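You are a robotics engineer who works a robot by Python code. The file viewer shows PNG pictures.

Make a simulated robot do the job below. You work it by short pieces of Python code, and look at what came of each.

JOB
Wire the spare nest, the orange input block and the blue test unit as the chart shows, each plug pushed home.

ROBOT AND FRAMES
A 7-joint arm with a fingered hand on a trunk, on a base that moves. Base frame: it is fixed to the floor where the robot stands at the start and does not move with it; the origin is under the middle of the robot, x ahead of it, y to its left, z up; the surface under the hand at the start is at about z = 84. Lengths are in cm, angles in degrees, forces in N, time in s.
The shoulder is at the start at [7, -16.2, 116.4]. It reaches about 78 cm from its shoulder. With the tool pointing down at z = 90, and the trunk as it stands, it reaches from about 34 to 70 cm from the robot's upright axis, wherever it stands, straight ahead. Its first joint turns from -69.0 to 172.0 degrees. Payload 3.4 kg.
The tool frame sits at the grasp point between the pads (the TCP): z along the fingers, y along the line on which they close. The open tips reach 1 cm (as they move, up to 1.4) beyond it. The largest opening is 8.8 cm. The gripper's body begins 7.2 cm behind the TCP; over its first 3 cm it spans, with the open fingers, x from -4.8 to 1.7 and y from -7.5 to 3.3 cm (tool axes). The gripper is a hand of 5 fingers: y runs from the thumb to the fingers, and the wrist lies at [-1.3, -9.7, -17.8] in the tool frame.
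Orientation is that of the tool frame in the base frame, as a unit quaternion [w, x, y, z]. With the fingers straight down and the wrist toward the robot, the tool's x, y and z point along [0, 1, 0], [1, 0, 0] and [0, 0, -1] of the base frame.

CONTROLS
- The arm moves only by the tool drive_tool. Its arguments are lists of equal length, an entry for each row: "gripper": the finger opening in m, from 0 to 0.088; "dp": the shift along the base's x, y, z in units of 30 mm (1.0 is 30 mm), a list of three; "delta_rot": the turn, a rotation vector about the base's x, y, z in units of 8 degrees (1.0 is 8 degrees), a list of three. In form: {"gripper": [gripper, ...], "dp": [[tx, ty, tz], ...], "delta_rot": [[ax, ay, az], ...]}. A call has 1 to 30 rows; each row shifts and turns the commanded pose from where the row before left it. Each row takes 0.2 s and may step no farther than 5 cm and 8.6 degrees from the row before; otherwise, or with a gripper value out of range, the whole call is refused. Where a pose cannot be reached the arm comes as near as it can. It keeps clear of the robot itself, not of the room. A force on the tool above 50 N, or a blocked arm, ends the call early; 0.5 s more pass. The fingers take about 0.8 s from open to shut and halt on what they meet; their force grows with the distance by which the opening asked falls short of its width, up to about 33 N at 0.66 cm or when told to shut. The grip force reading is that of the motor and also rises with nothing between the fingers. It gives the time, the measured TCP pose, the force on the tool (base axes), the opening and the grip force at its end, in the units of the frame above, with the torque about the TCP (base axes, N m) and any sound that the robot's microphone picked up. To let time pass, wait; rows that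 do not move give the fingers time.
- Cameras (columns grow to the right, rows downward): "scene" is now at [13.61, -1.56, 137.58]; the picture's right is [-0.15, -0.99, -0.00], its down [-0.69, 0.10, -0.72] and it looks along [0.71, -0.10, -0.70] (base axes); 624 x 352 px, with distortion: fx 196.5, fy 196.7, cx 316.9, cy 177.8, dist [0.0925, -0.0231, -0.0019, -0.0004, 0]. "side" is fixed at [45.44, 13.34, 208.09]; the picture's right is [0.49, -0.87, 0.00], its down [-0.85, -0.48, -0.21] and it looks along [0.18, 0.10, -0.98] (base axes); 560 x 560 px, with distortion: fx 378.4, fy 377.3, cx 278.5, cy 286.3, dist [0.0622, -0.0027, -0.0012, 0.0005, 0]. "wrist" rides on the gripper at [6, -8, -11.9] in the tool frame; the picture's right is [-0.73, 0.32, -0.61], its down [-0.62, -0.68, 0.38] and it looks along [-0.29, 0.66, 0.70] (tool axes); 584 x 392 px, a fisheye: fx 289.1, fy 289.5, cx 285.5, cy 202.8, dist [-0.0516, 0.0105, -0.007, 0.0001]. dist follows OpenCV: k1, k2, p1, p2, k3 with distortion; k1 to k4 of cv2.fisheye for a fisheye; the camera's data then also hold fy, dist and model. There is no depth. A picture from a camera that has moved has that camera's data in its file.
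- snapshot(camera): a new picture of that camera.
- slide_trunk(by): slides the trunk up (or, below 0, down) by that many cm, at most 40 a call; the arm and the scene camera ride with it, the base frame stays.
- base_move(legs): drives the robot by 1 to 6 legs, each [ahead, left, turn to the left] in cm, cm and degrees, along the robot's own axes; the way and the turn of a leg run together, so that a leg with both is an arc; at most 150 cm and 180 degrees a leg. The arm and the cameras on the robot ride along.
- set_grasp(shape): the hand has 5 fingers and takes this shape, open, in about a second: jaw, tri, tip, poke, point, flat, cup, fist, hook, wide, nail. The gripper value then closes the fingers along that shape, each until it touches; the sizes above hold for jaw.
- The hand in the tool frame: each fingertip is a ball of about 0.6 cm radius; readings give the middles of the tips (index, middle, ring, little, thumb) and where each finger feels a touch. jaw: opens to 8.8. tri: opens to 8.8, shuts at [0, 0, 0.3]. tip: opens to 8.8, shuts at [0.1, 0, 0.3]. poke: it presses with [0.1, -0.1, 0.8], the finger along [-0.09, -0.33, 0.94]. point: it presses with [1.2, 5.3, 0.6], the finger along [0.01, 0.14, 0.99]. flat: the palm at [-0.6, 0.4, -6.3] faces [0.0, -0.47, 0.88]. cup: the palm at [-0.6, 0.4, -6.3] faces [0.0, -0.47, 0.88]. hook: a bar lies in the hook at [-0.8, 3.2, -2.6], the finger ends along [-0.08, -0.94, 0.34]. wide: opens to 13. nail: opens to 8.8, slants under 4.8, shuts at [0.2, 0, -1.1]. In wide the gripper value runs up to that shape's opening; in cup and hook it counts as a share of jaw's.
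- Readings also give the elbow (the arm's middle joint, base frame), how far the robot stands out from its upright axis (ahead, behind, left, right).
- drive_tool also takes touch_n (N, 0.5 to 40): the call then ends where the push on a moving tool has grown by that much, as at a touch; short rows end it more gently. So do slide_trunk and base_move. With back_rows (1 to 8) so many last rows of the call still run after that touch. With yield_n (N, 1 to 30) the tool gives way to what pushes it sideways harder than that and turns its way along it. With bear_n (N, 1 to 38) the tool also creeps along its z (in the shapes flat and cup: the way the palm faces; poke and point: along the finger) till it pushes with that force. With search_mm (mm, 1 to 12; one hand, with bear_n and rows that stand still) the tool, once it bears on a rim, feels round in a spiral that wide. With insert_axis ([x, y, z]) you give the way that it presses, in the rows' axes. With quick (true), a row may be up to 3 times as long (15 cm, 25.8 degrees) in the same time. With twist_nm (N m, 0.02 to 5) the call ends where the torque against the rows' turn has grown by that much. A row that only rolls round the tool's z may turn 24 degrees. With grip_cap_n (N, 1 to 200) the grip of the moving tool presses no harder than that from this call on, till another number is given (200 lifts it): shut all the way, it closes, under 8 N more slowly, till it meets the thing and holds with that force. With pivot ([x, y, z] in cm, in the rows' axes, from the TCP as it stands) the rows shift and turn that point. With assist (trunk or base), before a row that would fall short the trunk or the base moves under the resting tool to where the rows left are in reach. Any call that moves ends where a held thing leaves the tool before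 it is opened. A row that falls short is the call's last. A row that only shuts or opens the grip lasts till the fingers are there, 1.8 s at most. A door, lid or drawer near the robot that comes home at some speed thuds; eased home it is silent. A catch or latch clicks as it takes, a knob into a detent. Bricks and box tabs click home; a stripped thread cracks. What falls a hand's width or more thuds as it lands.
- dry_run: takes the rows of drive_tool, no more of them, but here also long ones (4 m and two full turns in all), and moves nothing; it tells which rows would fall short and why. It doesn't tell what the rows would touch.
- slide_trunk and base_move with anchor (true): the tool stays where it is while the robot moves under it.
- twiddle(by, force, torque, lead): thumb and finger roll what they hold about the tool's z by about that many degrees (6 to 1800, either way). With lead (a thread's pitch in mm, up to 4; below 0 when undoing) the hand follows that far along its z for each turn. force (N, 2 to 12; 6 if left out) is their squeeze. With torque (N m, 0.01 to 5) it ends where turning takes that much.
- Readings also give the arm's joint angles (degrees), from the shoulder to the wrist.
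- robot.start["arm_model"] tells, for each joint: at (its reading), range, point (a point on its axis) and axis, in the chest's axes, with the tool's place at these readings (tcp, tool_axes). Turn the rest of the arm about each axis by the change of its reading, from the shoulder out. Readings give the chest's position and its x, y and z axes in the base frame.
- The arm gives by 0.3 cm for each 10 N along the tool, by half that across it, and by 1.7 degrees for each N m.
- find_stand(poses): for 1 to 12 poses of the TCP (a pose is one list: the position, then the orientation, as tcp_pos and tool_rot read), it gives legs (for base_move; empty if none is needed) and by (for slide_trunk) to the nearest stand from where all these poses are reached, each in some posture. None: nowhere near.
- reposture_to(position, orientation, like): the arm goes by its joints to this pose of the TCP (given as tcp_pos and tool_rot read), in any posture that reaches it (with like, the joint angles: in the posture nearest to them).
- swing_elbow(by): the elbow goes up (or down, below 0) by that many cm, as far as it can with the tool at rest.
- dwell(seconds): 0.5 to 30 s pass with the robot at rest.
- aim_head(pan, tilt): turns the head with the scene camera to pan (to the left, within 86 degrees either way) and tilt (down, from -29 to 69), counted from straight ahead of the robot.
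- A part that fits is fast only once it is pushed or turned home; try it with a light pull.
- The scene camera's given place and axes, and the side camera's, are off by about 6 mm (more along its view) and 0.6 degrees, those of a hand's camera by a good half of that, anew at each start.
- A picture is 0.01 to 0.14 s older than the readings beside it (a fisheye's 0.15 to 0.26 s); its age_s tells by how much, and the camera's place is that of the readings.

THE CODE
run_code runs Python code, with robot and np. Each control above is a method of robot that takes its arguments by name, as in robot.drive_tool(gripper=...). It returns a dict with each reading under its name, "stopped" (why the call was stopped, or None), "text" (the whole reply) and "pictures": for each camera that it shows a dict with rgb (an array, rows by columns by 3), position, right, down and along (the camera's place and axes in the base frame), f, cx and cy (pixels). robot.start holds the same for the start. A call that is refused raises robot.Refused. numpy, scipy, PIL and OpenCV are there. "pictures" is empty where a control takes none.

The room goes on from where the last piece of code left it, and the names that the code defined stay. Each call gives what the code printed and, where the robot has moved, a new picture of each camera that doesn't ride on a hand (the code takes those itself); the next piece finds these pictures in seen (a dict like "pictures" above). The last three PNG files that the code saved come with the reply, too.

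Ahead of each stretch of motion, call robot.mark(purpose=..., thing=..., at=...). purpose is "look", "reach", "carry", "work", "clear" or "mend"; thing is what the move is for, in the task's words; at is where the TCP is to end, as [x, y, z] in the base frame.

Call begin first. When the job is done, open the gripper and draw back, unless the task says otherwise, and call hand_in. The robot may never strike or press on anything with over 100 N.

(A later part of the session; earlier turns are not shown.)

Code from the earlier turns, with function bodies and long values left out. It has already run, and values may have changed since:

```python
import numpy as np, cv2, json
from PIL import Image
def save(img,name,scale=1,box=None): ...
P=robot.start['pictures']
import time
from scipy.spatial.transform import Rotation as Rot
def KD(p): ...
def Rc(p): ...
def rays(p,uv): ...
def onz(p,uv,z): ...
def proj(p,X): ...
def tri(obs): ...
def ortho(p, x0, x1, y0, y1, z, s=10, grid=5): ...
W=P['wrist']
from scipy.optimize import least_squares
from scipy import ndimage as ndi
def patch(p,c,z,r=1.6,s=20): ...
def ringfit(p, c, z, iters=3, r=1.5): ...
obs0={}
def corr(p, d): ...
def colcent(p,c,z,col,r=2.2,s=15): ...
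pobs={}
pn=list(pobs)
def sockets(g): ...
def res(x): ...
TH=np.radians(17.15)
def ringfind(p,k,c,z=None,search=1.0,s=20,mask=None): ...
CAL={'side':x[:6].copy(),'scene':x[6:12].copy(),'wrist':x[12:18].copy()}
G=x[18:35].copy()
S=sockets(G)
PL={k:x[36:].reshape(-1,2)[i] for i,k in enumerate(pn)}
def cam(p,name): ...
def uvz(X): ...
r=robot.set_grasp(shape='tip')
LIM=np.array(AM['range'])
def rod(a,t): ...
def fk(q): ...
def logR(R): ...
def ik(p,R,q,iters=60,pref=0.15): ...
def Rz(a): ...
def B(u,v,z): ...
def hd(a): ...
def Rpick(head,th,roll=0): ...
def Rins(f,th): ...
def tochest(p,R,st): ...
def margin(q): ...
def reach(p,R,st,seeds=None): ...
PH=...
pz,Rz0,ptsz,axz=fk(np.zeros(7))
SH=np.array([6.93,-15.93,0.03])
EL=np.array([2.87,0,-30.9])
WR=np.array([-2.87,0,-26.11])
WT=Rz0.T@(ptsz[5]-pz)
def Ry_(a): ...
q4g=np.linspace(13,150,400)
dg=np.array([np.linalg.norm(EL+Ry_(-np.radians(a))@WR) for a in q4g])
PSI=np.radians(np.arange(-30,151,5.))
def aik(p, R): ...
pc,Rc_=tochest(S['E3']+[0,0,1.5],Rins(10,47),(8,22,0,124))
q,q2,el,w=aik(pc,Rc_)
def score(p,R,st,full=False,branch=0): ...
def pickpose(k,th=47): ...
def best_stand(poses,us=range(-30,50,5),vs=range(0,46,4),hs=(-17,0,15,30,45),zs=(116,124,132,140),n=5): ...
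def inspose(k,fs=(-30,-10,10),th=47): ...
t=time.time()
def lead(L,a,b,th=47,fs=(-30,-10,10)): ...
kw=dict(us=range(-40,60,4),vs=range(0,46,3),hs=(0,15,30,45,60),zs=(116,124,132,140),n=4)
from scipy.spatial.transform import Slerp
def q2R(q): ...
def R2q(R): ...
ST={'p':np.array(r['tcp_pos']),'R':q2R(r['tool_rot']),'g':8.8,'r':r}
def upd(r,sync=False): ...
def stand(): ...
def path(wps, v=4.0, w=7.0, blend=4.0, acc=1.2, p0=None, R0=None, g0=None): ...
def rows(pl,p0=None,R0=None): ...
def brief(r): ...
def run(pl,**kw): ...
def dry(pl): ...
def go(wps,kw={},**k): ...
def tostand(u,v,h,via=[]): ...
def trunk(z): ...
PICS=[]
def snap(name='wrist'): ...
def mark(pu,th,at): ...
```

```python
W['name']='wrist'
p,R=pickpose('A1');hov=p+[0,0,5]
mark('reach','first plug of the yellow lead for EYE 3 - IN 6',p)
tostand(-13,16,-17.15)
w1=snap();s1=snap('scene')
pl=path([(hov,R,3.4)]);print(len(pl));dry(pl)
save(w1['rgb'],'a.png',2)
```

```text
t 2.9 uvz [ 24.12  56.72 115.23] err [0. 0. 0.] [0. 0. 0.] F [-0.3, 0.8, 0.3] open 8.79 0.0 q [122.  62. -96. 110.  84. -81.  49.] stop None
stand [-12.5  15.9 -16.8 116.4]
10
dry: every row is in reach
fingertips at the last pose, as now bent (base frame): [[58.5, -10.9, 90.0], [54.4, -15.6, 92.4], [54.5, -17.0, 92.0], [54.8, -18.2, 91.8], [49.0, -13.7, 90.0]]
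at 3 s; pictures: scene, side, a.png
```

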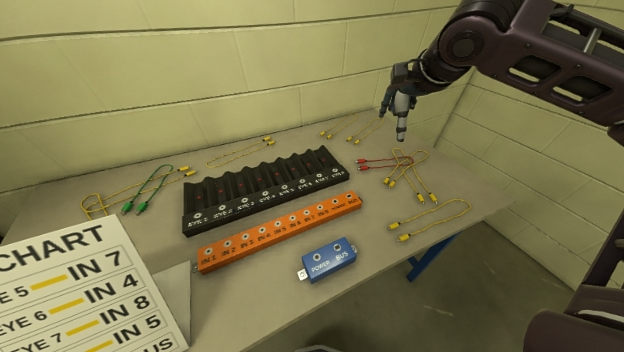

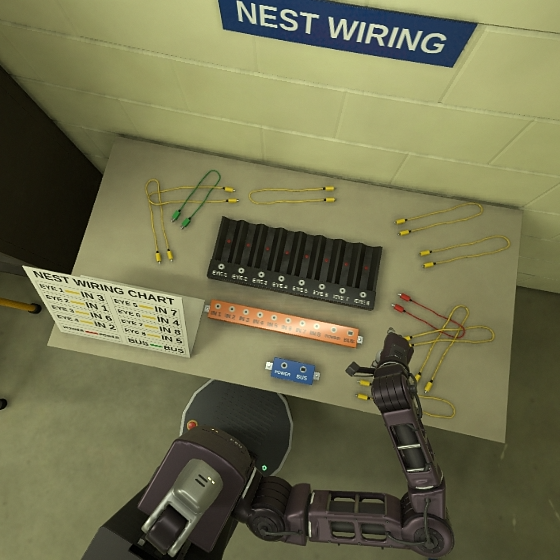

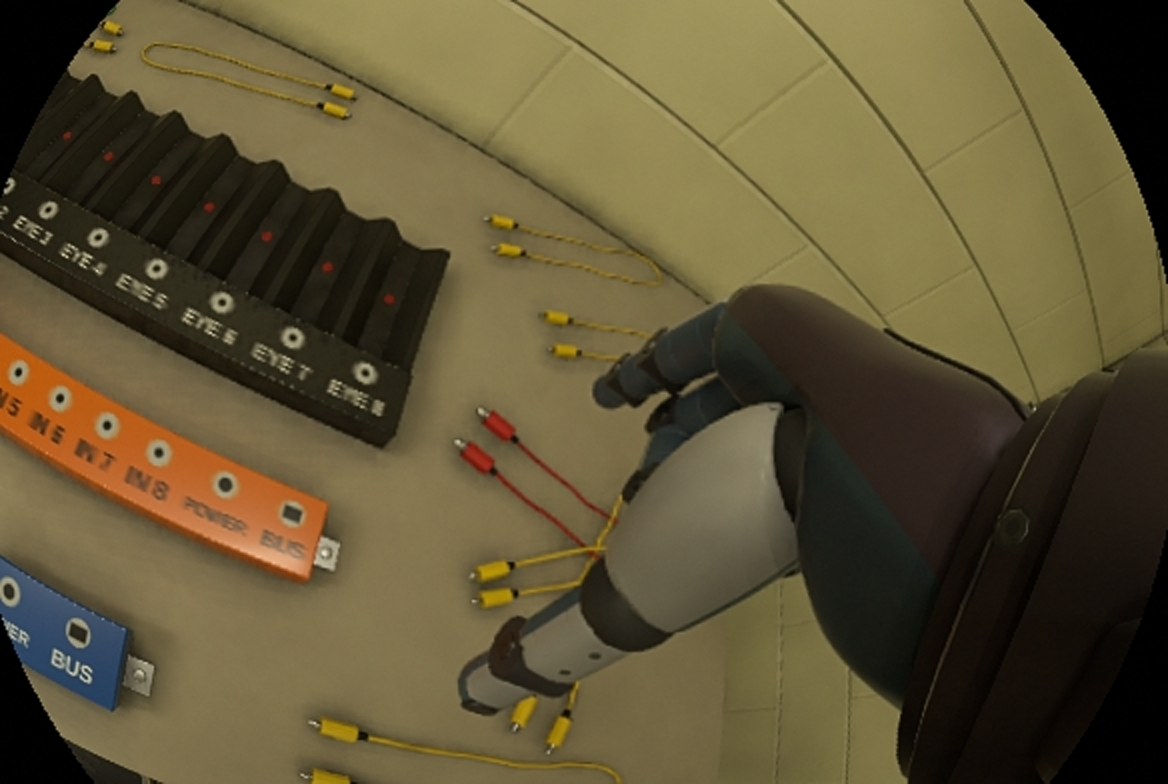

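```python
print(ST['r']['fingertips'])
r=run(pl);print(r['fingertips'],r['elbow'])
w2=snap();s2=snap('scene')
save(w2['rgb'],'a.png',2.5)
```

```text
[[-0.04, 4.95, 0.16], [-0.83, -0.28, -3.91], [-2.08, -0.59, -4.72], [-3.14, -0.75, -5.23], [0.01, -5.01, 0.14]]
t 5.4 uvz [27.63 47.79 89.99] err [-0.21  0.05 -0.11] [ 0.   -0.14 -0.04] F [-0.5, 0.5, 0.3] open 6.03 0.0 q [  82.   83. -110.   94.  153.  -39.  -34.] stop None
   | joints allow a turn about the tool's z of: [130.0, -50.0]
[[0.04, 3.75, 0.56], [-0.85, -0.27, -3.94], [-2.1, -0.55, -4.69], [-3.14, -0.75, -5.23], [0.0, -2.51, 0.12]] [24.85, -29.8, 114.25]
at 6 s; pictures: scene, side, a.png
```

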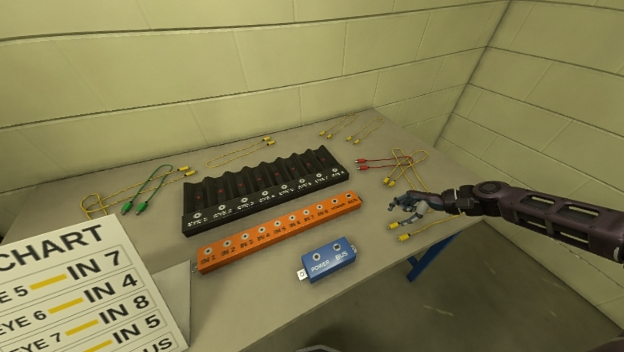

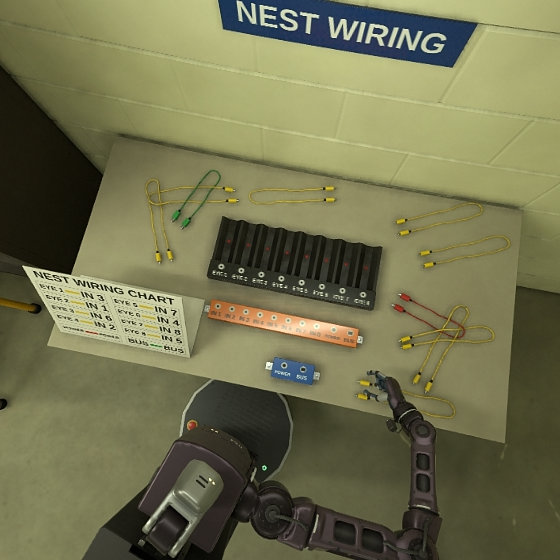

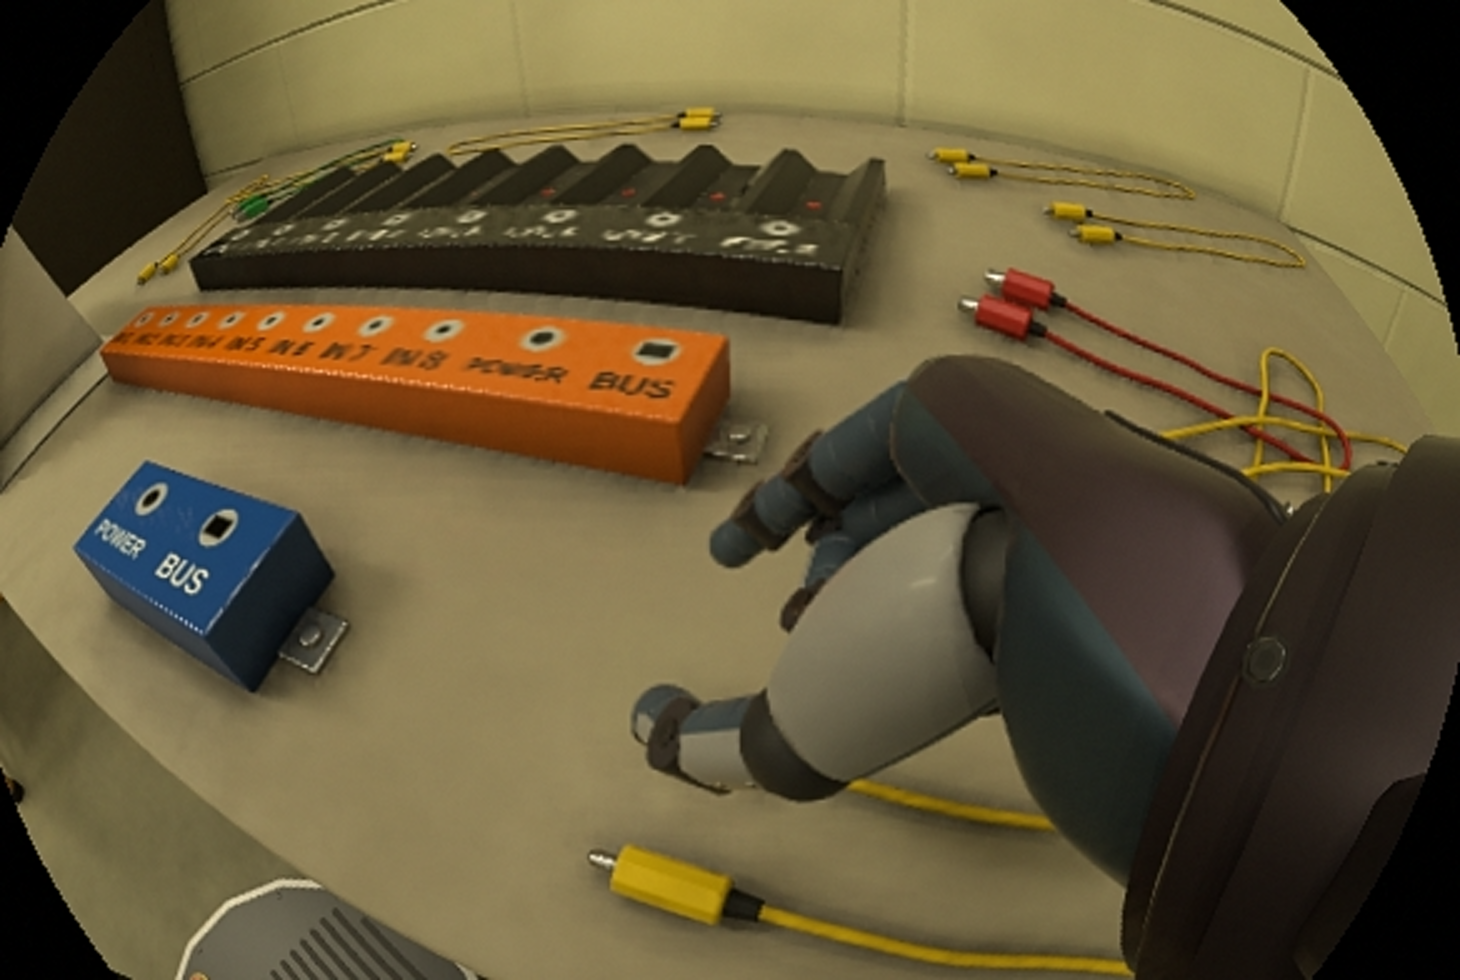

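```python
o=robot.snapshot(camera='wrist');print(o['text'])
w2=snap();print(w2['age_s'])
save(w2['rgb'],'a.png',12,(225,320,325,385));save(w2['rgb'],'b.png',2.5)
```

```text
taken
0.202
at 6 s; pictures: a.png, b.png
```

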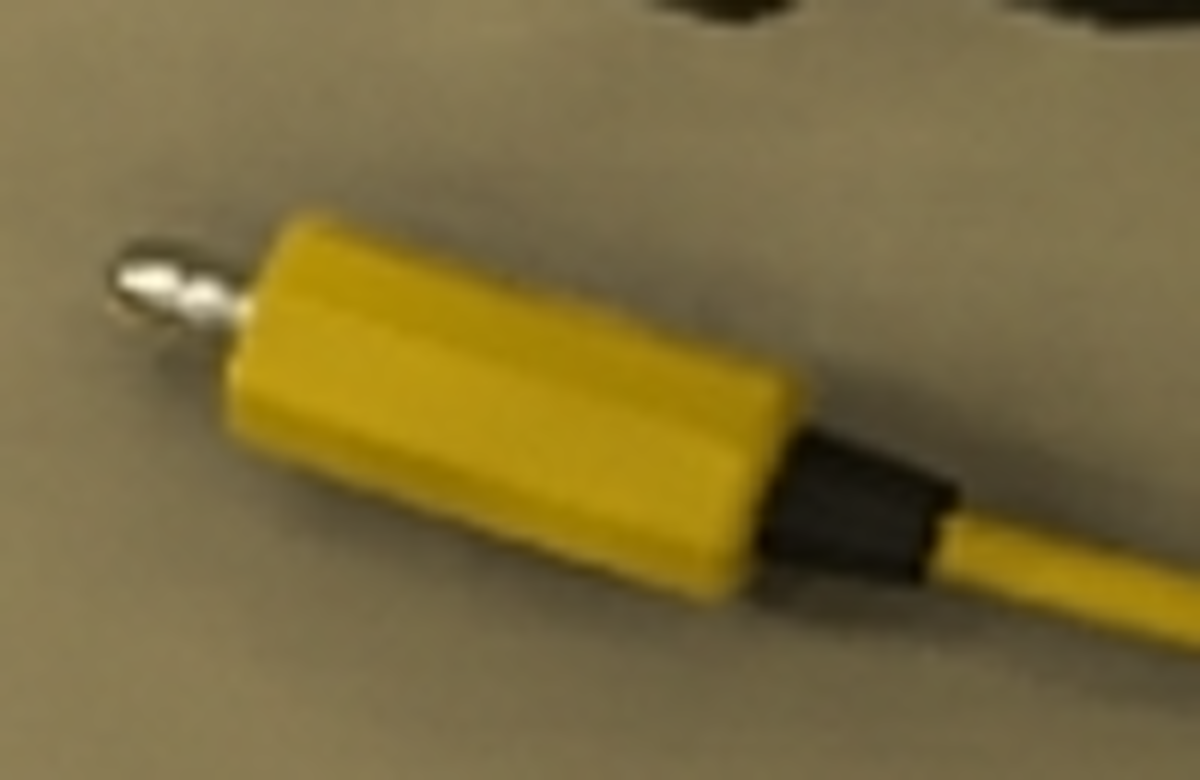

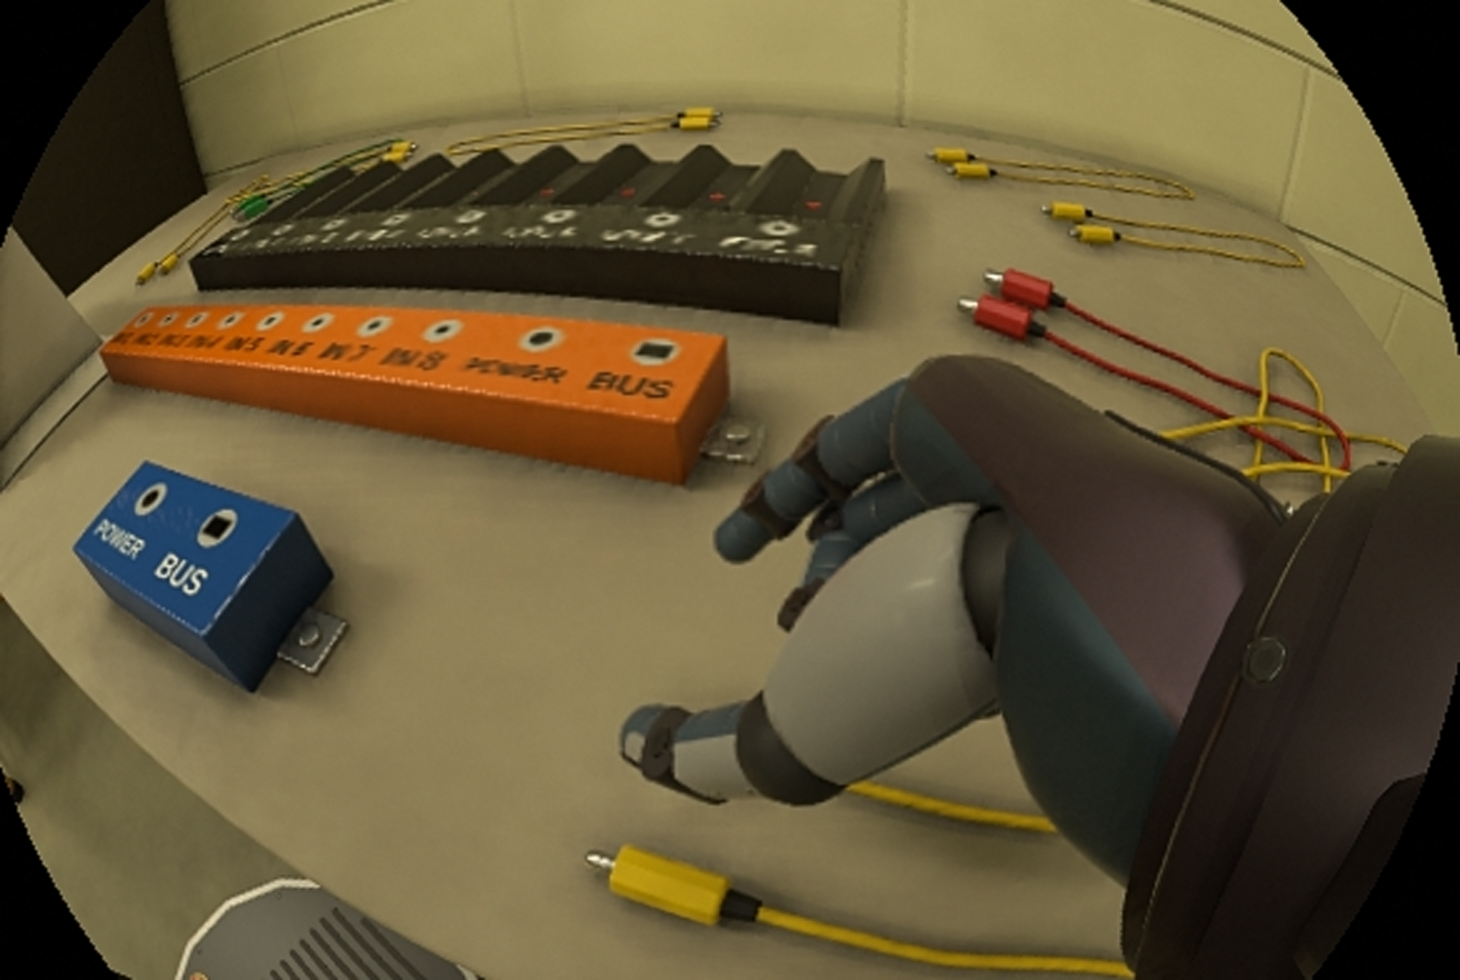

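```python
_path=path
def path(wps,**k):
    pl=_path(wps,**k);g0=k.get('g0') or ST['g'];gs=[g for _,_,g in wps if g is not None];out=[];cur=g0
    for p,R,g in pl:   # opening in single steps: jump to the next asked value once it starts to change
        if abs(g-cur)>1e-6 and gs:
            nxt=gs[0]
            if abs(g-g0)>1e-6: cur=nxt
            if abs(g-nxt)<1e-6 and len(gs)>1: g0=gs.pop(0)
        out.append((p,R,cur))
    return out
print([round(g,2) for _,_,g in pl])
# session-wide adjustment
OBS=[]   # (picture, socket, uv, sigma)
for c in ['side','scene','wrist']: P[c]['name']=c
for k in obs0:
    for c in ['side','scene','wrist']:
        if c in obs0[k]: OBS.append((P[c],k,obs0[k][c]))
FILLED=set()
def addobs(p,minsc=0.85,search=0.7,keys=None,verbose=True):
    q=cam(p,p['name']);h,w=p['rgb'].shape[:2];out=[]
    for k in (keys or S):
        if k in FILLED: continue
        uv=proj(q,S[k])[0];d=S[k]-q['position']
        if d@q['along']<0.3*np.linalg.norm(d) or not(12<uv[0]<w-12 and 12<uv[1]<h-12): continue
        if p['name']=='wrist' and np.hypot(uv[0]-285,uv[1]-202)>275: continue
        if -d[2]/np.linalg.norm(d)<0.2: continue
        c,sc=ringfind(q,k,S[k],search=search)
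        if sc>minsc and np.abs(c-S[k]).max()<search-0.06: OBS.append((p,k,proj(q,c)[0]));out.append('%s %s'%(k,uvz(c-S[k])[:2]))
    if verbose: print(p['name'],' '.join(out))
for p in [PICS[0],PICS[1],PICS[-1]]: addobs(p)
POBS=[(P[c],k,pobs[k][c]) for k in pobs for c in pobs[k]]
def adjust(verbose=True):
    global G,S,CAL,ZP,PE
    pics=[];[pics.append(o[0]) for o in OBS+POBS if not any(o[0] is q for q in pics)]
    idx={id(q):i for i,q in enumerate(pics)};n=len(pics)
    grp=[[o for o in OBS if o[0] is q] for q in pics];pg=[[o for o in POBS if o[0] is q] for q in pics]
    def res(x):
        d={'side':x[:6],'scene':x[6:12],'wrist':x[12:18]};SS=sockets(x[18:35]);zp=x[35];PP=dict(zip(pn,x[36:76].reshape(-1,2)));e=x[76:].reshape(-1,6);r=[]
        for i,q in enumerate(pics):
            Q=corr(q,d[q['name']]+e[i])
            if grp[i]: r.append(((proj(Q,[SS[o[1]] for o in grp[i]])-np.array([o[2] for o in grp[i]]))/0.2).ravel())
            if pg[i]: r.append(((proj(Q,[[*PP[o[1]],zp+(0.2 if o[1][0] in 'RG' else 0)] for o in pg[i]])-np.array([o[2] for o in pg[i]]))/0.4).ravel())
            r.append(e[i]/np.r_[[.04]*3,[np.radians(.06)]*3])
        for c,s in (('side',1),('scene',1),('wrist',.55)):
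            r.append(d[c][:3]/(np.array([.35,.35,.6])*s));r.append(d[c][3:]/np.radians(.35*s))
        return np.concatenate(r)
    x0=np.r_[CAL['side'],CAL['scene'],CAL['wrist'],G,85.05,np.array([PL[k] for k in pn]).ravel(),np.zeros(6*n)]
    sol=least_squares(res,x0,loss='soft_l1',x_scale='jac',max_nfev=30);x=sol.x
    sd=np.sqrt(np.diag(np.linalg.inv(sol.jac.T@sol.jac)))
    CAL={'side':x[:6].copy(),'scene':x[6:12].copy(),'wrist':x[12:18].copy()};G=x[18:35].copy();S=sockets(G);ZP=x[35];PE=x[76:].reshape(-1,6)
    for k,v in zip(pn,x[36:76].reshape(-1,2)): PL[k]=v
    if verbose:
        print('rms',np.sqrt(np.mean(sol.fun**2)))
        for c in CAL: print(c,CAL[c][:3],np.degrees(CAL[c][3:]))
        print('wrist sd',sd[12:15],'E1',uvz(S['E1']),'I1',uvz(S['I1']),'TP',uvz(S['TP']),'sd',sd[23:26],'pitch',G[[4,9,10,11,16]],np.degrees(G[[3,8,15]]),'zp',round(ZP,2))
adjust();print(np.c_[PE[:,:3],np.degrees(PE[:,3:])])
```

```text
[8.59, 8.16, 7.52, 6.81, 6.1, 5.39, 4.68, 4.04, 3.61, 3.4]
wrist E4 [ 0.08 -0.23] E5 [ 0.05 -0.21] E6 [-0.01 -0.18] E7 [-0.03 -0.16] E8 [-0.07 -0.13] I6 [ 0.05 -0.14] I7 [ 0.03 -0.14] I8 [ 0.01 -0.13] IP [-0.01 -0.12] IB [-0.02 -0.11] TB [ 0.03 -0.09]
scene E1 [ 0.05 -0.08] E2 [ 0.04 -0.08] E3 [ 0.05 -0.07] E4 [ 0.03 -0.07] E5 [ 0.05 -0.09] E6 [ 0.02 -0.07] E7 [ 0.06 -0.04] E8 [ 0.  -0.1] I1 [ 0.05 -0.07] I2 [ 0.04 -0.07] I3 [ 0.04 -0.08] I4 [ 0.05 -0.09] I5 [ 0.04 -0.07] I6 [ 0.03 -0.08] I7 [ 0.03 -0.08] I8 [ 0.05 -0.07] IP [ 0.05 -0.06] IB [ 0.05 -0.09] TP [ 0.05 -0.11] TB [ 0.04 -0.08]
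wrist E1 [-0.01  0.38] E2 [0.03 0.36] E3 [0.03 0.39] E4 [0.1  0.43] E5 [0.22 0.31] E6 [0.24 0.3 ] E7 [0.3  0.26] E8 [0.33 0.27] I3 [-0.01  0.32] I4 [0.05 0.31] I5 [0.08 0.32] I6 [0.12 0.31] I7 [0.17 0.26] I8 [0.21 0.26] IP [0.26 0.24] IB [0.29 0.22] TP [0.1  0.19] TB [0.15 0.19]
rms 0.39000344367011236
side [ 0.05 -0.03  0.92] [0.09 0.12 0.35]
scene [ 0.32  0.16 -0.04] [-0.43  0.06  0.09]
wrist [-0.07 -0.06  0.4 ] [-0.02  0.08 -0.16]
wrist sd [0.14 0.17 0.15] E1 [-24.19  75.29  87.27] I1 [-22.22  62.29  87.06] TP [ 2.23 48.33 87.44] sd [0.23 0.16 0.17] pitch [6.69 4.59 5.49 5.29 5.98] [17.21 17.21 17.15] zp 84.79
[[ 0.   -0.    0.    0.    0.    0.01]
 [ 0.    0.   -0.01 -0.   -0.    0.01]
 [-0.01 -0.02  0.02  0.    0.01 -0.01]
 [ 0.06 -0.02 -0.    0.02  0.05  0.09]
 [-0.    0.    0.01 -0.    0.   -0.01]
 [-0.04  0.11 -0.02 -0.03 -0.05 -0.08]]
at 6 s; pictures: none, as the robot has not moved
```

```python
def chroma(rgb,col):
    f=rgb.astype(np.float32);R_,G_,B_=f[...,0],f[...,1],f[...,2]
    if col=='y': 
        m=np.minimum(R_*0.85,G_)-1.25*B_
        return np.where(G_<0.6*R_,np.minimum(m,0),m)
    if col=='r': return R_-1.3*G_
    return G_-1.0*R_
DIM={'y':[2.6,1.2,1.39],'r':[2.6,1.6,1.85],'g':[2.6,1.7,1.2]}   # length, across flats, (unused)
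def verts(c,a,up,col,dim=None,roll=0):
    L,Wd,H=dim if dim is not None else DIM[col]
    e2=up-(up@a)*a;e2/=np.linalg.norm(e2);e1=np.cross(e2,a)
    if col=='g': cs=np.array([[Wd/2,H/2],[-Wd/2,H/2],[-Wd/2,-H/2],[Wd/2,-H/2]])
    else: t=np.radians(np.arange(6)*60);cs=np.c_[np.cos(t),np.sin(t)]*Wd/np.sqrt(3)
    cr,sr=np.cos(roll),np.sin(roll);cs=cs@np.array([[cr,sr],[-sr,cr]])
    ring=cs[:,:1]*e1+cs[:,1:]*e2
    return np.r_[c+a*L/2+ring,c-a*L/2+ring]
def contour(p,c,col,rad=2.0,level=None):
    uv=proj(p,c)[0];sc=p['f']/np.linalg.norm(c-p['position']);rp=int(rad*sc*1.25)+4
    h,w=p['rgb'].shape[:2];x0,y0=max(0,int(uv[0])-rp),max(0,int(uv[1])-rp);sub=p['rgb'][y0:min(h,int(uv[1])+rp),x0:min(w,int(uv[0])+rp)]
    m=cv2.resize(chroma(sub,col),None,fx=6,fy=6,interpolation=cv2.INTER_CUBIC)
    hi=np.percentile(m,97);lo=np.percentile(m,35);mk=(m>(level if level is not None else lo+0.45*(hi-lo))).astype(np.uint8)
    kk=max(3,int(0.55*sc*6))|1
    op=cv2.morphologyEx(mk,cv2.MORPH_OPEN,cv2.getStructuringElement(cv2.MORPH_ELLIPSE,(kk,kk)))
    lab,n=ndi.label(op)
    if n==0: return np.zeros((0,2))
    cen=np.array(ndi.center_of_mass(op,lab,range(1,n+1)))[:,::-1];i=np.argmin(np.linalg.norm((cen+.5)/6-.5+[x0,y0]-uv,axis=1))+1
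    keep=cv2.dilate((lab==i).astype(np.uint8),np.ones((kk//2|1,kk//2|1),np.uint8))&mk
    cs=max(cv2.findContours(keep,cv2.RETR_EXTERNAL,cv2.CHAIN_APPROX_NONE)[0],key=len)[:,0,:]
    cs=cs[::max(1,len(cs)//80)]
    return (cs+.5)/6-.5+[x0,y0]
def hulldist(uv,pts):
    H=uv[cv2.convexHull(uv.astype(np.float32),returnPoints=False)[:,0]];E=np.roll(H,-1,0)-H;N=np.c_[E[:,1],-E[:,0]];N/=np.linalg.norm(N,axis=1,keepdims=True)+1e-12
    if ((H.mean(0)-H[0])@N[0])>0: N=-N
    return np.einsum('pej,ej->pe',pts[:,None]-H[None],N).max(1),H
UP=np.array([0,0,1.])
def show(p,c,lines=[],pts=[],name='a.png',rad=45,sc=8):
    uv=proj(p,c)[0];x0,y0=int(uv[0])-rad,int(uv[1])-rad
    im=cv2.warpAffine(p['rgb'],np.array([[sc,0,(-x0+.5)*sc-.5],[0,sc,(-y0+.5)*sc-.5]],float),(2*rad*sc,2*rad*sc),flags=cv2.INTER_CUBIC)
    f=lambda q:np.round((np.array(q)-[x0,y0]+.5)*sc-.5).astype(np.int32)
    for L in lines: cv2.polylines(im,[f(L)],True,(0,255,255),1,cv2.LINE_AA)
    for q in pts:
        for a in f(q).reshape(-1,2): cv2.circle(im,tuple(int(t) for t in a),2,(255,0,255),-1)
    if name: Image.fromarray(im).save(name)
    return im
views=[cam(q,'wrist') for q in (W,PICS[0],PICS[-1])]
use=[(views[0],contour(views[0],np.r_[PL['A2'],ZP],'y')),(views[2],contour(views[2],np.r_[PL['A2'],ZP],'y'))]
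def f(x): return np.concatenate([hulldist(proj(p,verts(x[:3],hd(x[3]),UP,'y',[x[4],x[5],0],x[6])),c)[0] for p,c in use])
s=least_squares(f,[*PL['A2'],ZP,88,2.6,1.2,0],loss='soft_l1',f_scale=0.3,diff_step=1e-4,x_scale=[1,1,1,10,1,1,1]);x=s.x;print(x,uvz(x[:3]),np.std(s.fun))
ims=[show(p,x[:3],[hulldist(proj(p,verts(x[:3],hd(x[3]),UP,'y',[x[4],x[5],0],x[6])),c)[1]],[c],None) for p,c in use]
Image.fromarray(np.hstack(ims)).save('a.png')
p=views[2]
for nm,u in [('tip',(225+110/12,320+272/12)),('relief end',(225+945/12,320+540/12))]:
    X=onz(p,np.array(u)-.5,x[2])[0];print(nm,(X-x[:3])@hd(x[3]),(X-x[:3])@hd(x[3]+90))
```

```text
[ 50.29 -13.63  84.69  88.46   2.68   1.16  -0.43] [27.85 44.04 84.69] 0.5141099412926063
tip 2.2823946292392767 0.00719621993665287
relief end -2.365595244941492 -0.04508726711711897
at 6 s; pictures: a.png
```

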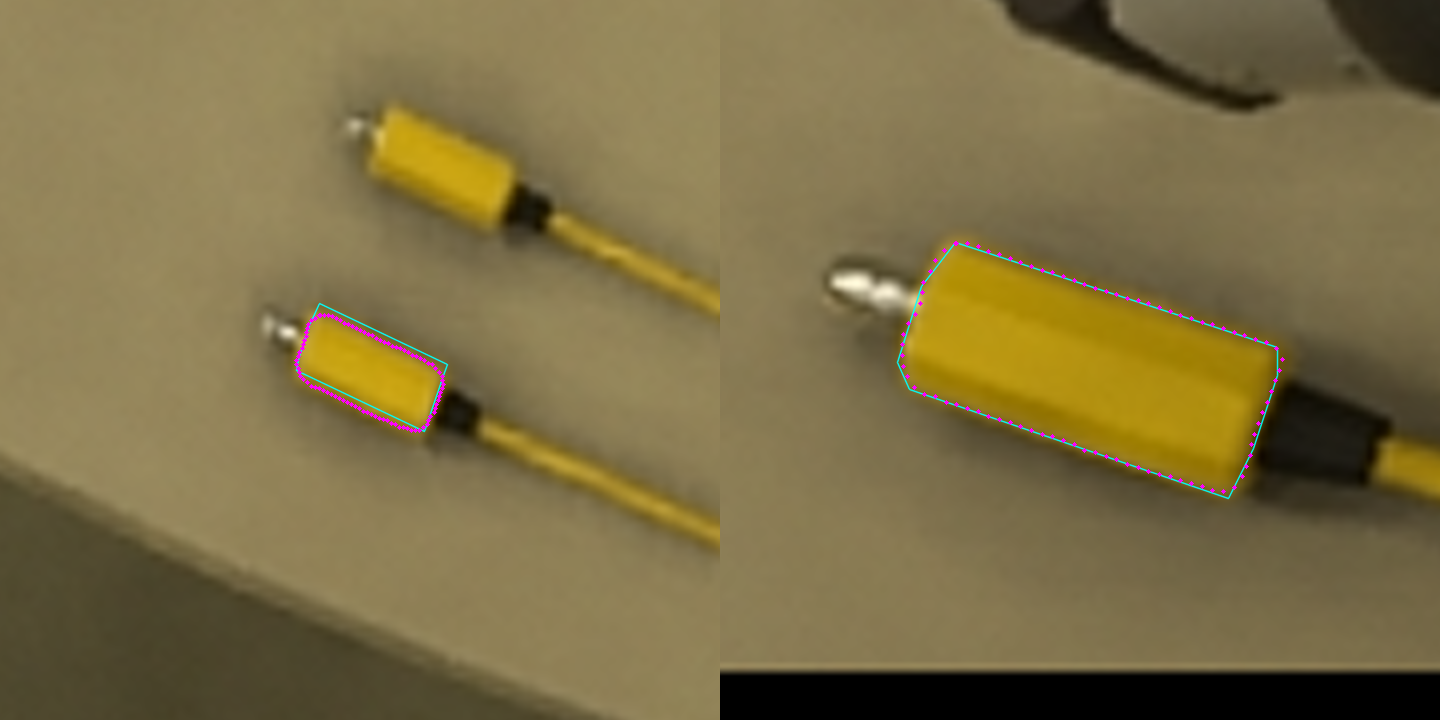

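```python
DIM={'y':[2.7,1.27,0],'r':[2.7,1.65,0],'g':[2.7,1.7,1.2]}
def verts(c,a,up,col,dim=None,roll=0):
    L,Wd,H=dim if dim is not None else DIM[col]
    e2=up-(up@a)*a;e2/=np.linalg.norm(e2);e1=np.cross(e2,a)
    if col=='g': cs=np.array([[Wd/2,H/2],[-Wd/2,H/2],[-Wd/2,-H/2],[Wd/2,-H/2]])
    else: t=np.radians(np.arange(16)*22.5);cs=np.c_[np.cos(t),np.sin(t)]*Wd/2
    cr,sr=np.cos(roll),np.sin(roll);cs=cs@np.array([[cr,sr],[-sr,cr]])
    ring=cs[:,:1]*e1+cs[:,1:]*e2
    return np.r_[c+a*L/2+ring,c-a*L/2+ring]
def fitflat(p,c,head,col='y',z=None,name=None,excl=None):
    z=c[2] if z is None else z;ct=contour(p,np.array(c),col)
    if excl is not None: ct=ct[excl(ct)]
    f=lambda x:hulldist(proj(p,verts(np.r_[x[:2],z],hd(x[2]),UP,col)),ct)[0]
    c0=onz(p,ct.mean(0),z)[0]
    s=least_squares(f,[c0[0],c0[1],head],loss='cauchy',f_scale=0.5,diff_step=1e-5,x_scale=[1,1,20]);x=s.x;C=np.r_[x[:2],z]
    im=show(p,C,[hulldist(proj(p,verts(C,hd(x[2]),UP,col)),ct)[1]],[ct],name,sc=6) if name else None
    return C,float(x[2]),float(np.median(np.abs(s.fun)))
ZY=84.7
for nm,p in (('W',views[0]),('w1',views[1]),('side',cam(P['side'],'side'))):
    for k in ('A1','A2'):
        if nm=='w1' and k=='A2': continue
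        C,h,e=fitflat(p,np.r_[PL[k],ZY],88);print(nm,k,uvz(C),round(h,1),round(e,2))
C,h,e=fitflat(views[2],np.r_[PL['A2'],ZY],88);print('w2 A2',uvz(C),h,e)
```

```text
W A1 [27.95 48.12 84.7 ] 88.6 0.13
W A2 [27.86 43.91 84.7 ] 88.8 0.2
w1 A1 [27.92 48.13 84.7 ] 88.5 0.22
side A1 [27.99 48.23 84.7 ] 91.1 0.38
side A2 [27.9  44.03 84.7 ] 87.6 0.36
w2 A2 [27.85 44.06 84.7 ] 88.45081696653622 0.36022096397910364
at 6 s; pictures: none, as the robot has not moved
```

```python
C=B(27.94,48.24,ZY);R=Rpick(88.7,47);TIP=np.array([0.05,0,0.28])
tgt=C-R@TIP
mark('reach','first plug of the yellow lead for EYE 3 - IN 6',tgt)
r=go([(tgt+[0,0,-0.3],R,3.4)],kw=dict(touch_n=2.5),v=0.8,acc=0.5)
print(r['fingertips'],uvz(tgt))
w3=snap();show(w3,C,[],[proj(w3,C)],'a.png',rad=80,sc=6);
```

```text
t 8.9 uvz [28.04 48.01 84.94] err [-0.26  0.05  0.37] [-0.   -0.12 -0.25] F [0.2, -0.2, 0.7] open 3.38 0.2 q [  70.   78. -106.   87.  163.  -37.  -47.] stop stopped in row 8: the force on the tool changed by as much as was asked; the commanded pose now lies on the row's line, as far along as the tool got
   | joints allow a turn about the tool's z of: [20.0, -40.0]
   | stopped in row 8: the force on the tool changed by as much as was asked; the commanded pose now lies on the row's line, as far along as the tool got
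[[0.04, 2.2, 0.28], [-0.76, -0.33, -3.88], [-2.1, -0.55, -4.69], [-3.14, -0.75, -5.23], [0.04, -2.35, 0.33]] [28.17 48.23 84.87]
at 9 s; pictures: scene, side, a.png
```

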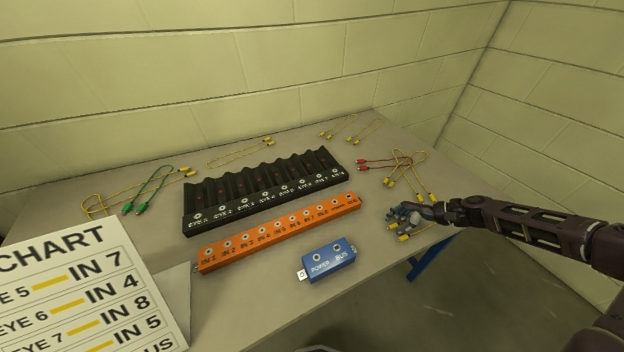

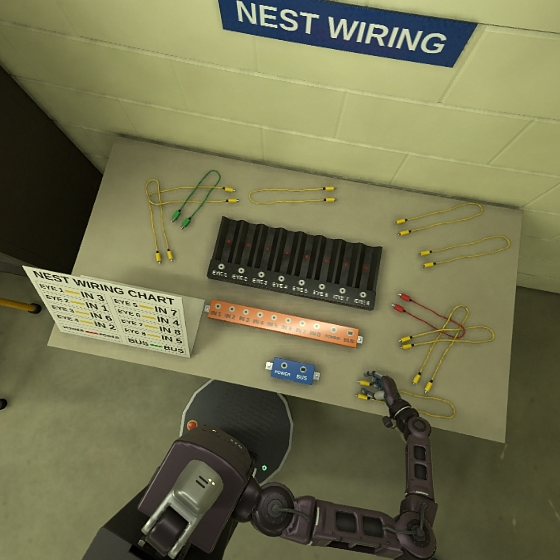

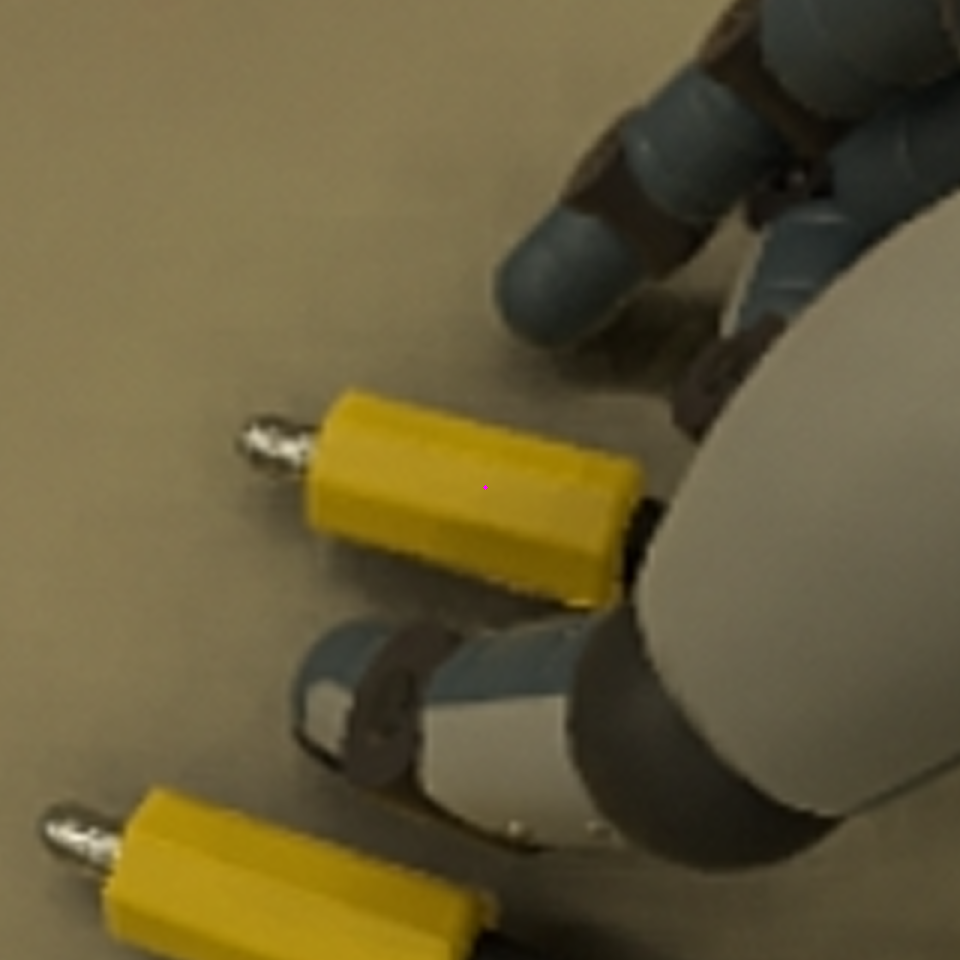

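```python
def tips(r=None):
    r=r or ST['r'];return np.array(r['tcp_pos'])+np.array(r['fingertips'])@q2R(r['tool_rot']).T
def ballout(p,c,rad=0.6):
    d=c-p['position'];d/=np.linalg.norm(d);e1=np.cross(d,[0.3,0.5,1]);e1/=np.linalg.norm(e1);e2=np.cross(d,e1);t=np.linspace(0,6.283,30)
    return proj(p,c+rad*(np.cos(t)[:,None]*e1+np.sin(t)[:,None]*e2))
w3=snap();C2,h2,e=fitflat(w3,C,88);print(uvz(C2),h2,e,uvz(tips()))
show(w3,C,[ballout(w3,t) for t in tips()[[0,4]]]+[hulldist(proj(w3,verts(C2,hd(h2),UP,'y')),np.zeros((1,2)))[1]],[],'a.png',rad=70,sc=7);
print(w3['position'],PICS[-1]['position'],ST['R'].T@(PICS[-1]['position']-ST['p']))
```

```text
[27.86 48.11 84.7 ] 87.23812857768351 0.5517446442333191 [[27.88 50.21 84.77]
 [31.23 47.58 87.26]
 [32.76 47.32 86.94]
 [33.88 47.09 86.63]
 [27.72 45.66 84.72]]
[ 47.81 -18.13  97.55] [ 47.59 -18.38  97.79] [  6.01  -7.83 -11.98]
at 9 s; pictures: a.png
```

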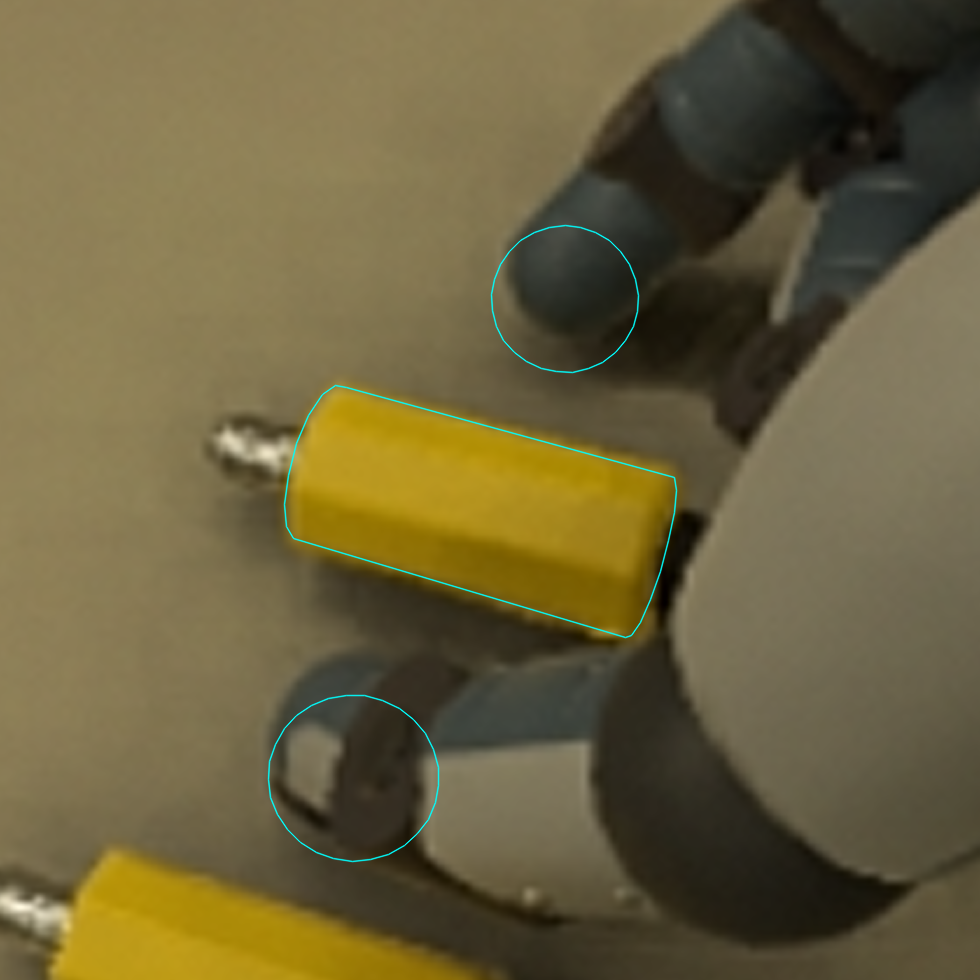

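```python
W['tcp']=np.array(robot.start['tcp_pos']);W['R']=q2R(robot.start['tool_rot'])
for p in [W]+[q for q in PICS if q['name']=='wrist']:
    print(p['R'].T@(p['position']-p['tcp']),np.round(Rc(p)@p['R'],3).ravel().tolist(),p['age_s'])
print(ST['r']['text'])
```

```text
[  6.09  -7.95 -11.79] [-0.727, 0.322, -0.607, -0.623, -0.681, 0.385, -0.29, 0.658, 0.695] 0.229
[  5.99  -8.14 -11.8 ] [-0.725, 0.324, -0.608, -0.625, -0.681, 0.382, -0.29, 0.657, 0.696] 0.197
[  5.86  -7.77 -12.02] [-0.727, 0.322, -0.607, -0.623, -0.682, 0.384, -0.29, 0.656, 0.696] 0.202
[  5.88  -7.76 -12.02] [-0.727, 0.322, -0.607, -0.623, -0.682, 0.383, -0.29, 0.656, 0.696] 0.202
[  6.01  -7.83 -11.98] [-0.727, 0.324, -0.605, -0.623, -0.682, 0.383, -0.289, 0.655, 0.698] 0.203
[  6.01  -7.83 -11.98] [-0.727, 0.324, -0.605, -0.623, -0.682, 0.383, -0.289, 0.655, 0.698] 0.203
t: 8.9
tcp_pos: [54.14, -12.64, 84.94]
tool_rot: [-0.291, 0.562, 0.741, 0.222]
wrist_force: [0.2, -0.2, 0.7]
torque: [-0.05, -0.01, 0.0]
opening: 3.38
finger_force: 0.2
shape: tip
fingertips: [[0.04, 2.2, 0.28], [-0.76, -0.33, -3.88], [-2.1, -0.55, -4.69], [-3.14, -0.75, -5.23], [0.04, -2.35, 0.33]]
joint angles: [69.6, 77.9, -105.7, 87.1, 162.6, -37.4, -46.9]
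elbow: [27.17, -29.11, 112.56]
joints allow a turn about the tool's z of: [20.0, -40.0]
trunk travel left (down, up): [-65.2, 28.8]
robot x, y, heading: [11.49, 16.66, 0.4]
stands out: [47.6, 26.1, 26.1, 52.5]
chest position: [11.66, 16.46, 116.51]
chest axes: [[1.0, 0.0063, -0.0002], [-0.0063, 1.0, 0.0024], [0.0003, -0.0024, 1.0]]
head pan, tilt: [-8.5, 44.2]
stopped in row 8: the force on the tool changed by as much as was asked; the commanded pose now lies on the row's line, as far along as the tool got
at 9 s; pictures: none, as the robot has not moved
```

```python
MP=np.array([6.0,-7.95,-11.9]);MR=np.array([[-0.7267,0.3225,-0.6067],[-0.6233,-0.6815,0.3835],[-0.2898,0.6565,0.6962]]);U_,_,V_=np.linalg.svd(MR);MR=U_@V_
def toolcam(p):
    q=dict(p);q['position']=MP.copy();q['right'],q['down'],q['along']=MR;return corr(q,CAL['wrist'])
def fused(p):
    R2=Rc(p).T@MR;U_,_,V_=np.linalg.svd(R2);R2=U_@V_;Rm=Rot.from_matrix([R2,p['R']]).mean().as_matrix()
    return (p['tcp']+p['position']-Rm@MP)/2,Rm
def wcam(p):
    t,R=fused(p);q=dict(p);q['position']=t+R@MP;q['right'],q['down'],q['along']=MR@R.T;q=corr(q,CAL['wrist']);q['t'],q['Rt']=t,R;return q
def wsnap(sync=True):
    snap();q=wcam(PICS[-1])
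    if sync: ST['p'],ST['R']=q['t'].copy(),q['Rt'].copy()
    return q
def grip(g,n=1,**kw): return run([(ST['p'],ST['R'],g)]*n,**kw)
wsnap()
r=grip(0);print(r['fingertips'])
w4=wsnap();show(toolcam(w4),np.zeros(3),[ballout(toolcam(w4),np.array(r['fingertips'][i])) for i in (0,4)],[],'a.png',rad=70,sc=7);
```

```text
t 10.8 uvz [28.09 48.16 85.09] err [0.1  0.   0.12] [-0.01 -0.05 -0.04] F [1.2, 1.7, 2.1] open 0.86 26.4 q [  70.   78. -106.   87.  163.  -38.  -47.] stop None
   | mean force: [-0.12, 0.25, 1.0]
   | touch: [[0.12, 0.62, 0.27], -, -, -, [-0.13, -0.67, 0.32]]
   | joints allow a turn about the tool's z of: [20.0, -40.0]
[[0.05, 0.77, 0.38], [-0.7, -0.35, -4.63], [-2.1, -0.65, -5.2], [-2.99, -0.52, -5.55], [-0.07, -1.14, 0.17]]
at 11 s; pictures: scene, side, a.png
```

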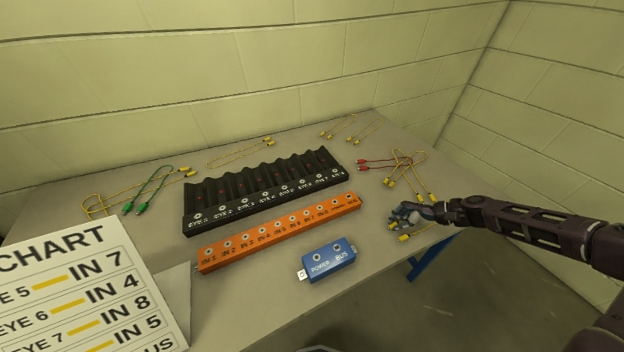

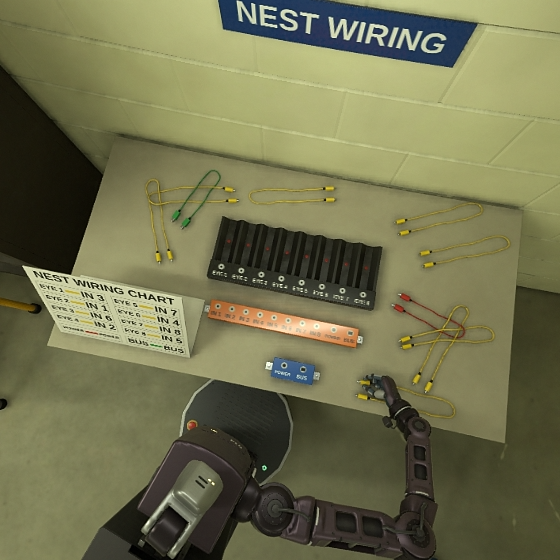

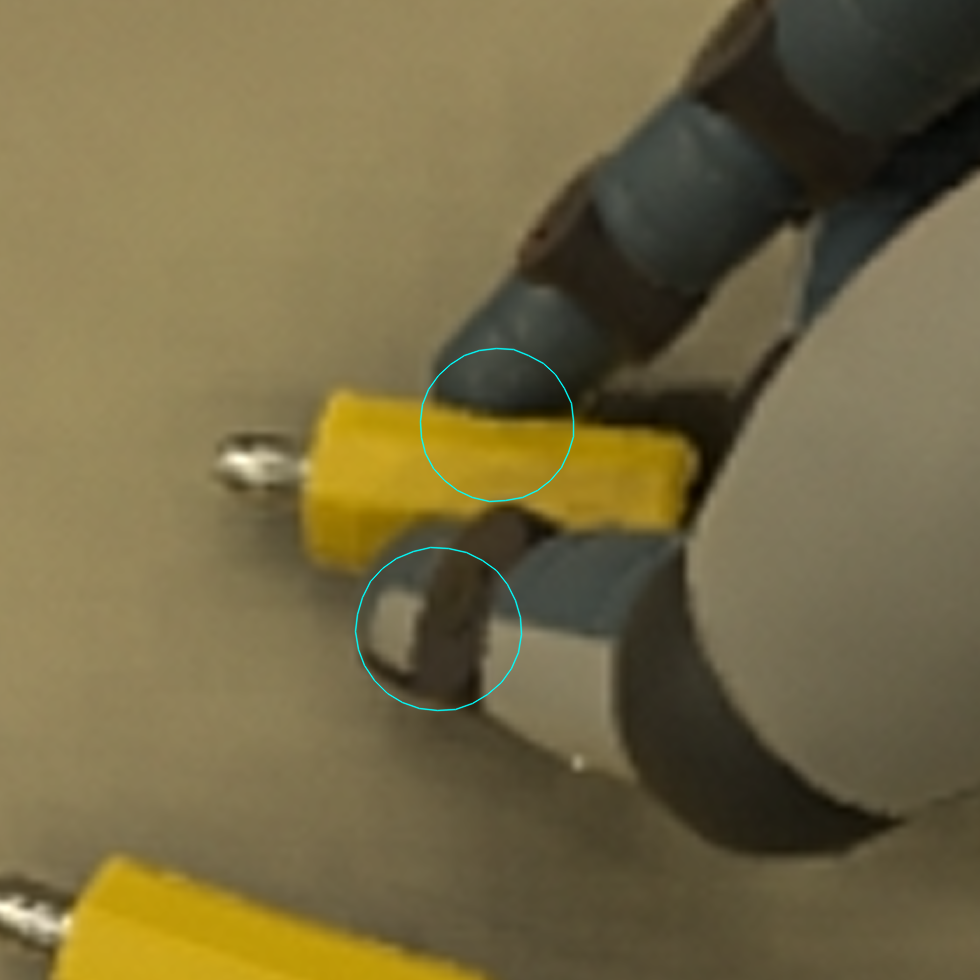

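```python
THUMB=np.array([[259,281],[261,272],[266,263],[276,260],[282,257],[290,261],[305,260],[309,250],[330,225],[330,310],[259,310]],np.float32)
def notthumb(ct,poly=None):
    poly=THUMB if poly is None else poly
    return np.array([cv2.pointPolygonTest(poly,(float(a),float(b)),True)<0 for a,b in ct])
tc=toolcam(w4)
ct=contour(tc,np.array([0,0,0.3]),'y')
print(proj(tc,[0,0,0]))
im=show(tc,np.zeros(3),[THUMB],[ct[notthumb(ct)]],'b.png',rad=50,sc=8)
C3,h3,e=fitflat(w4,C,95,excl=notthumb,name='a.png');print(uvz(C3),h3,e)
ct_=w4['Rt'].T@(C3-w4['t']);at_=w4['Rt'].T@hd(h3);print(ct_,at_,np.degrees(np.arctan2(at_[0],at_[2])),np.degrees(np.arcsin(at_[1])))
```

```text
[[280.63 259.22]]
[27.92 48.45 84.7 ] 96.93023419512531 0.24193528106760853
[-0.19  0.25  0.39] [ 0.72 -0.15  0.67] 47.02847215421678 -8.445423718541916
at 11 s; pictures: b.png, a.png
```

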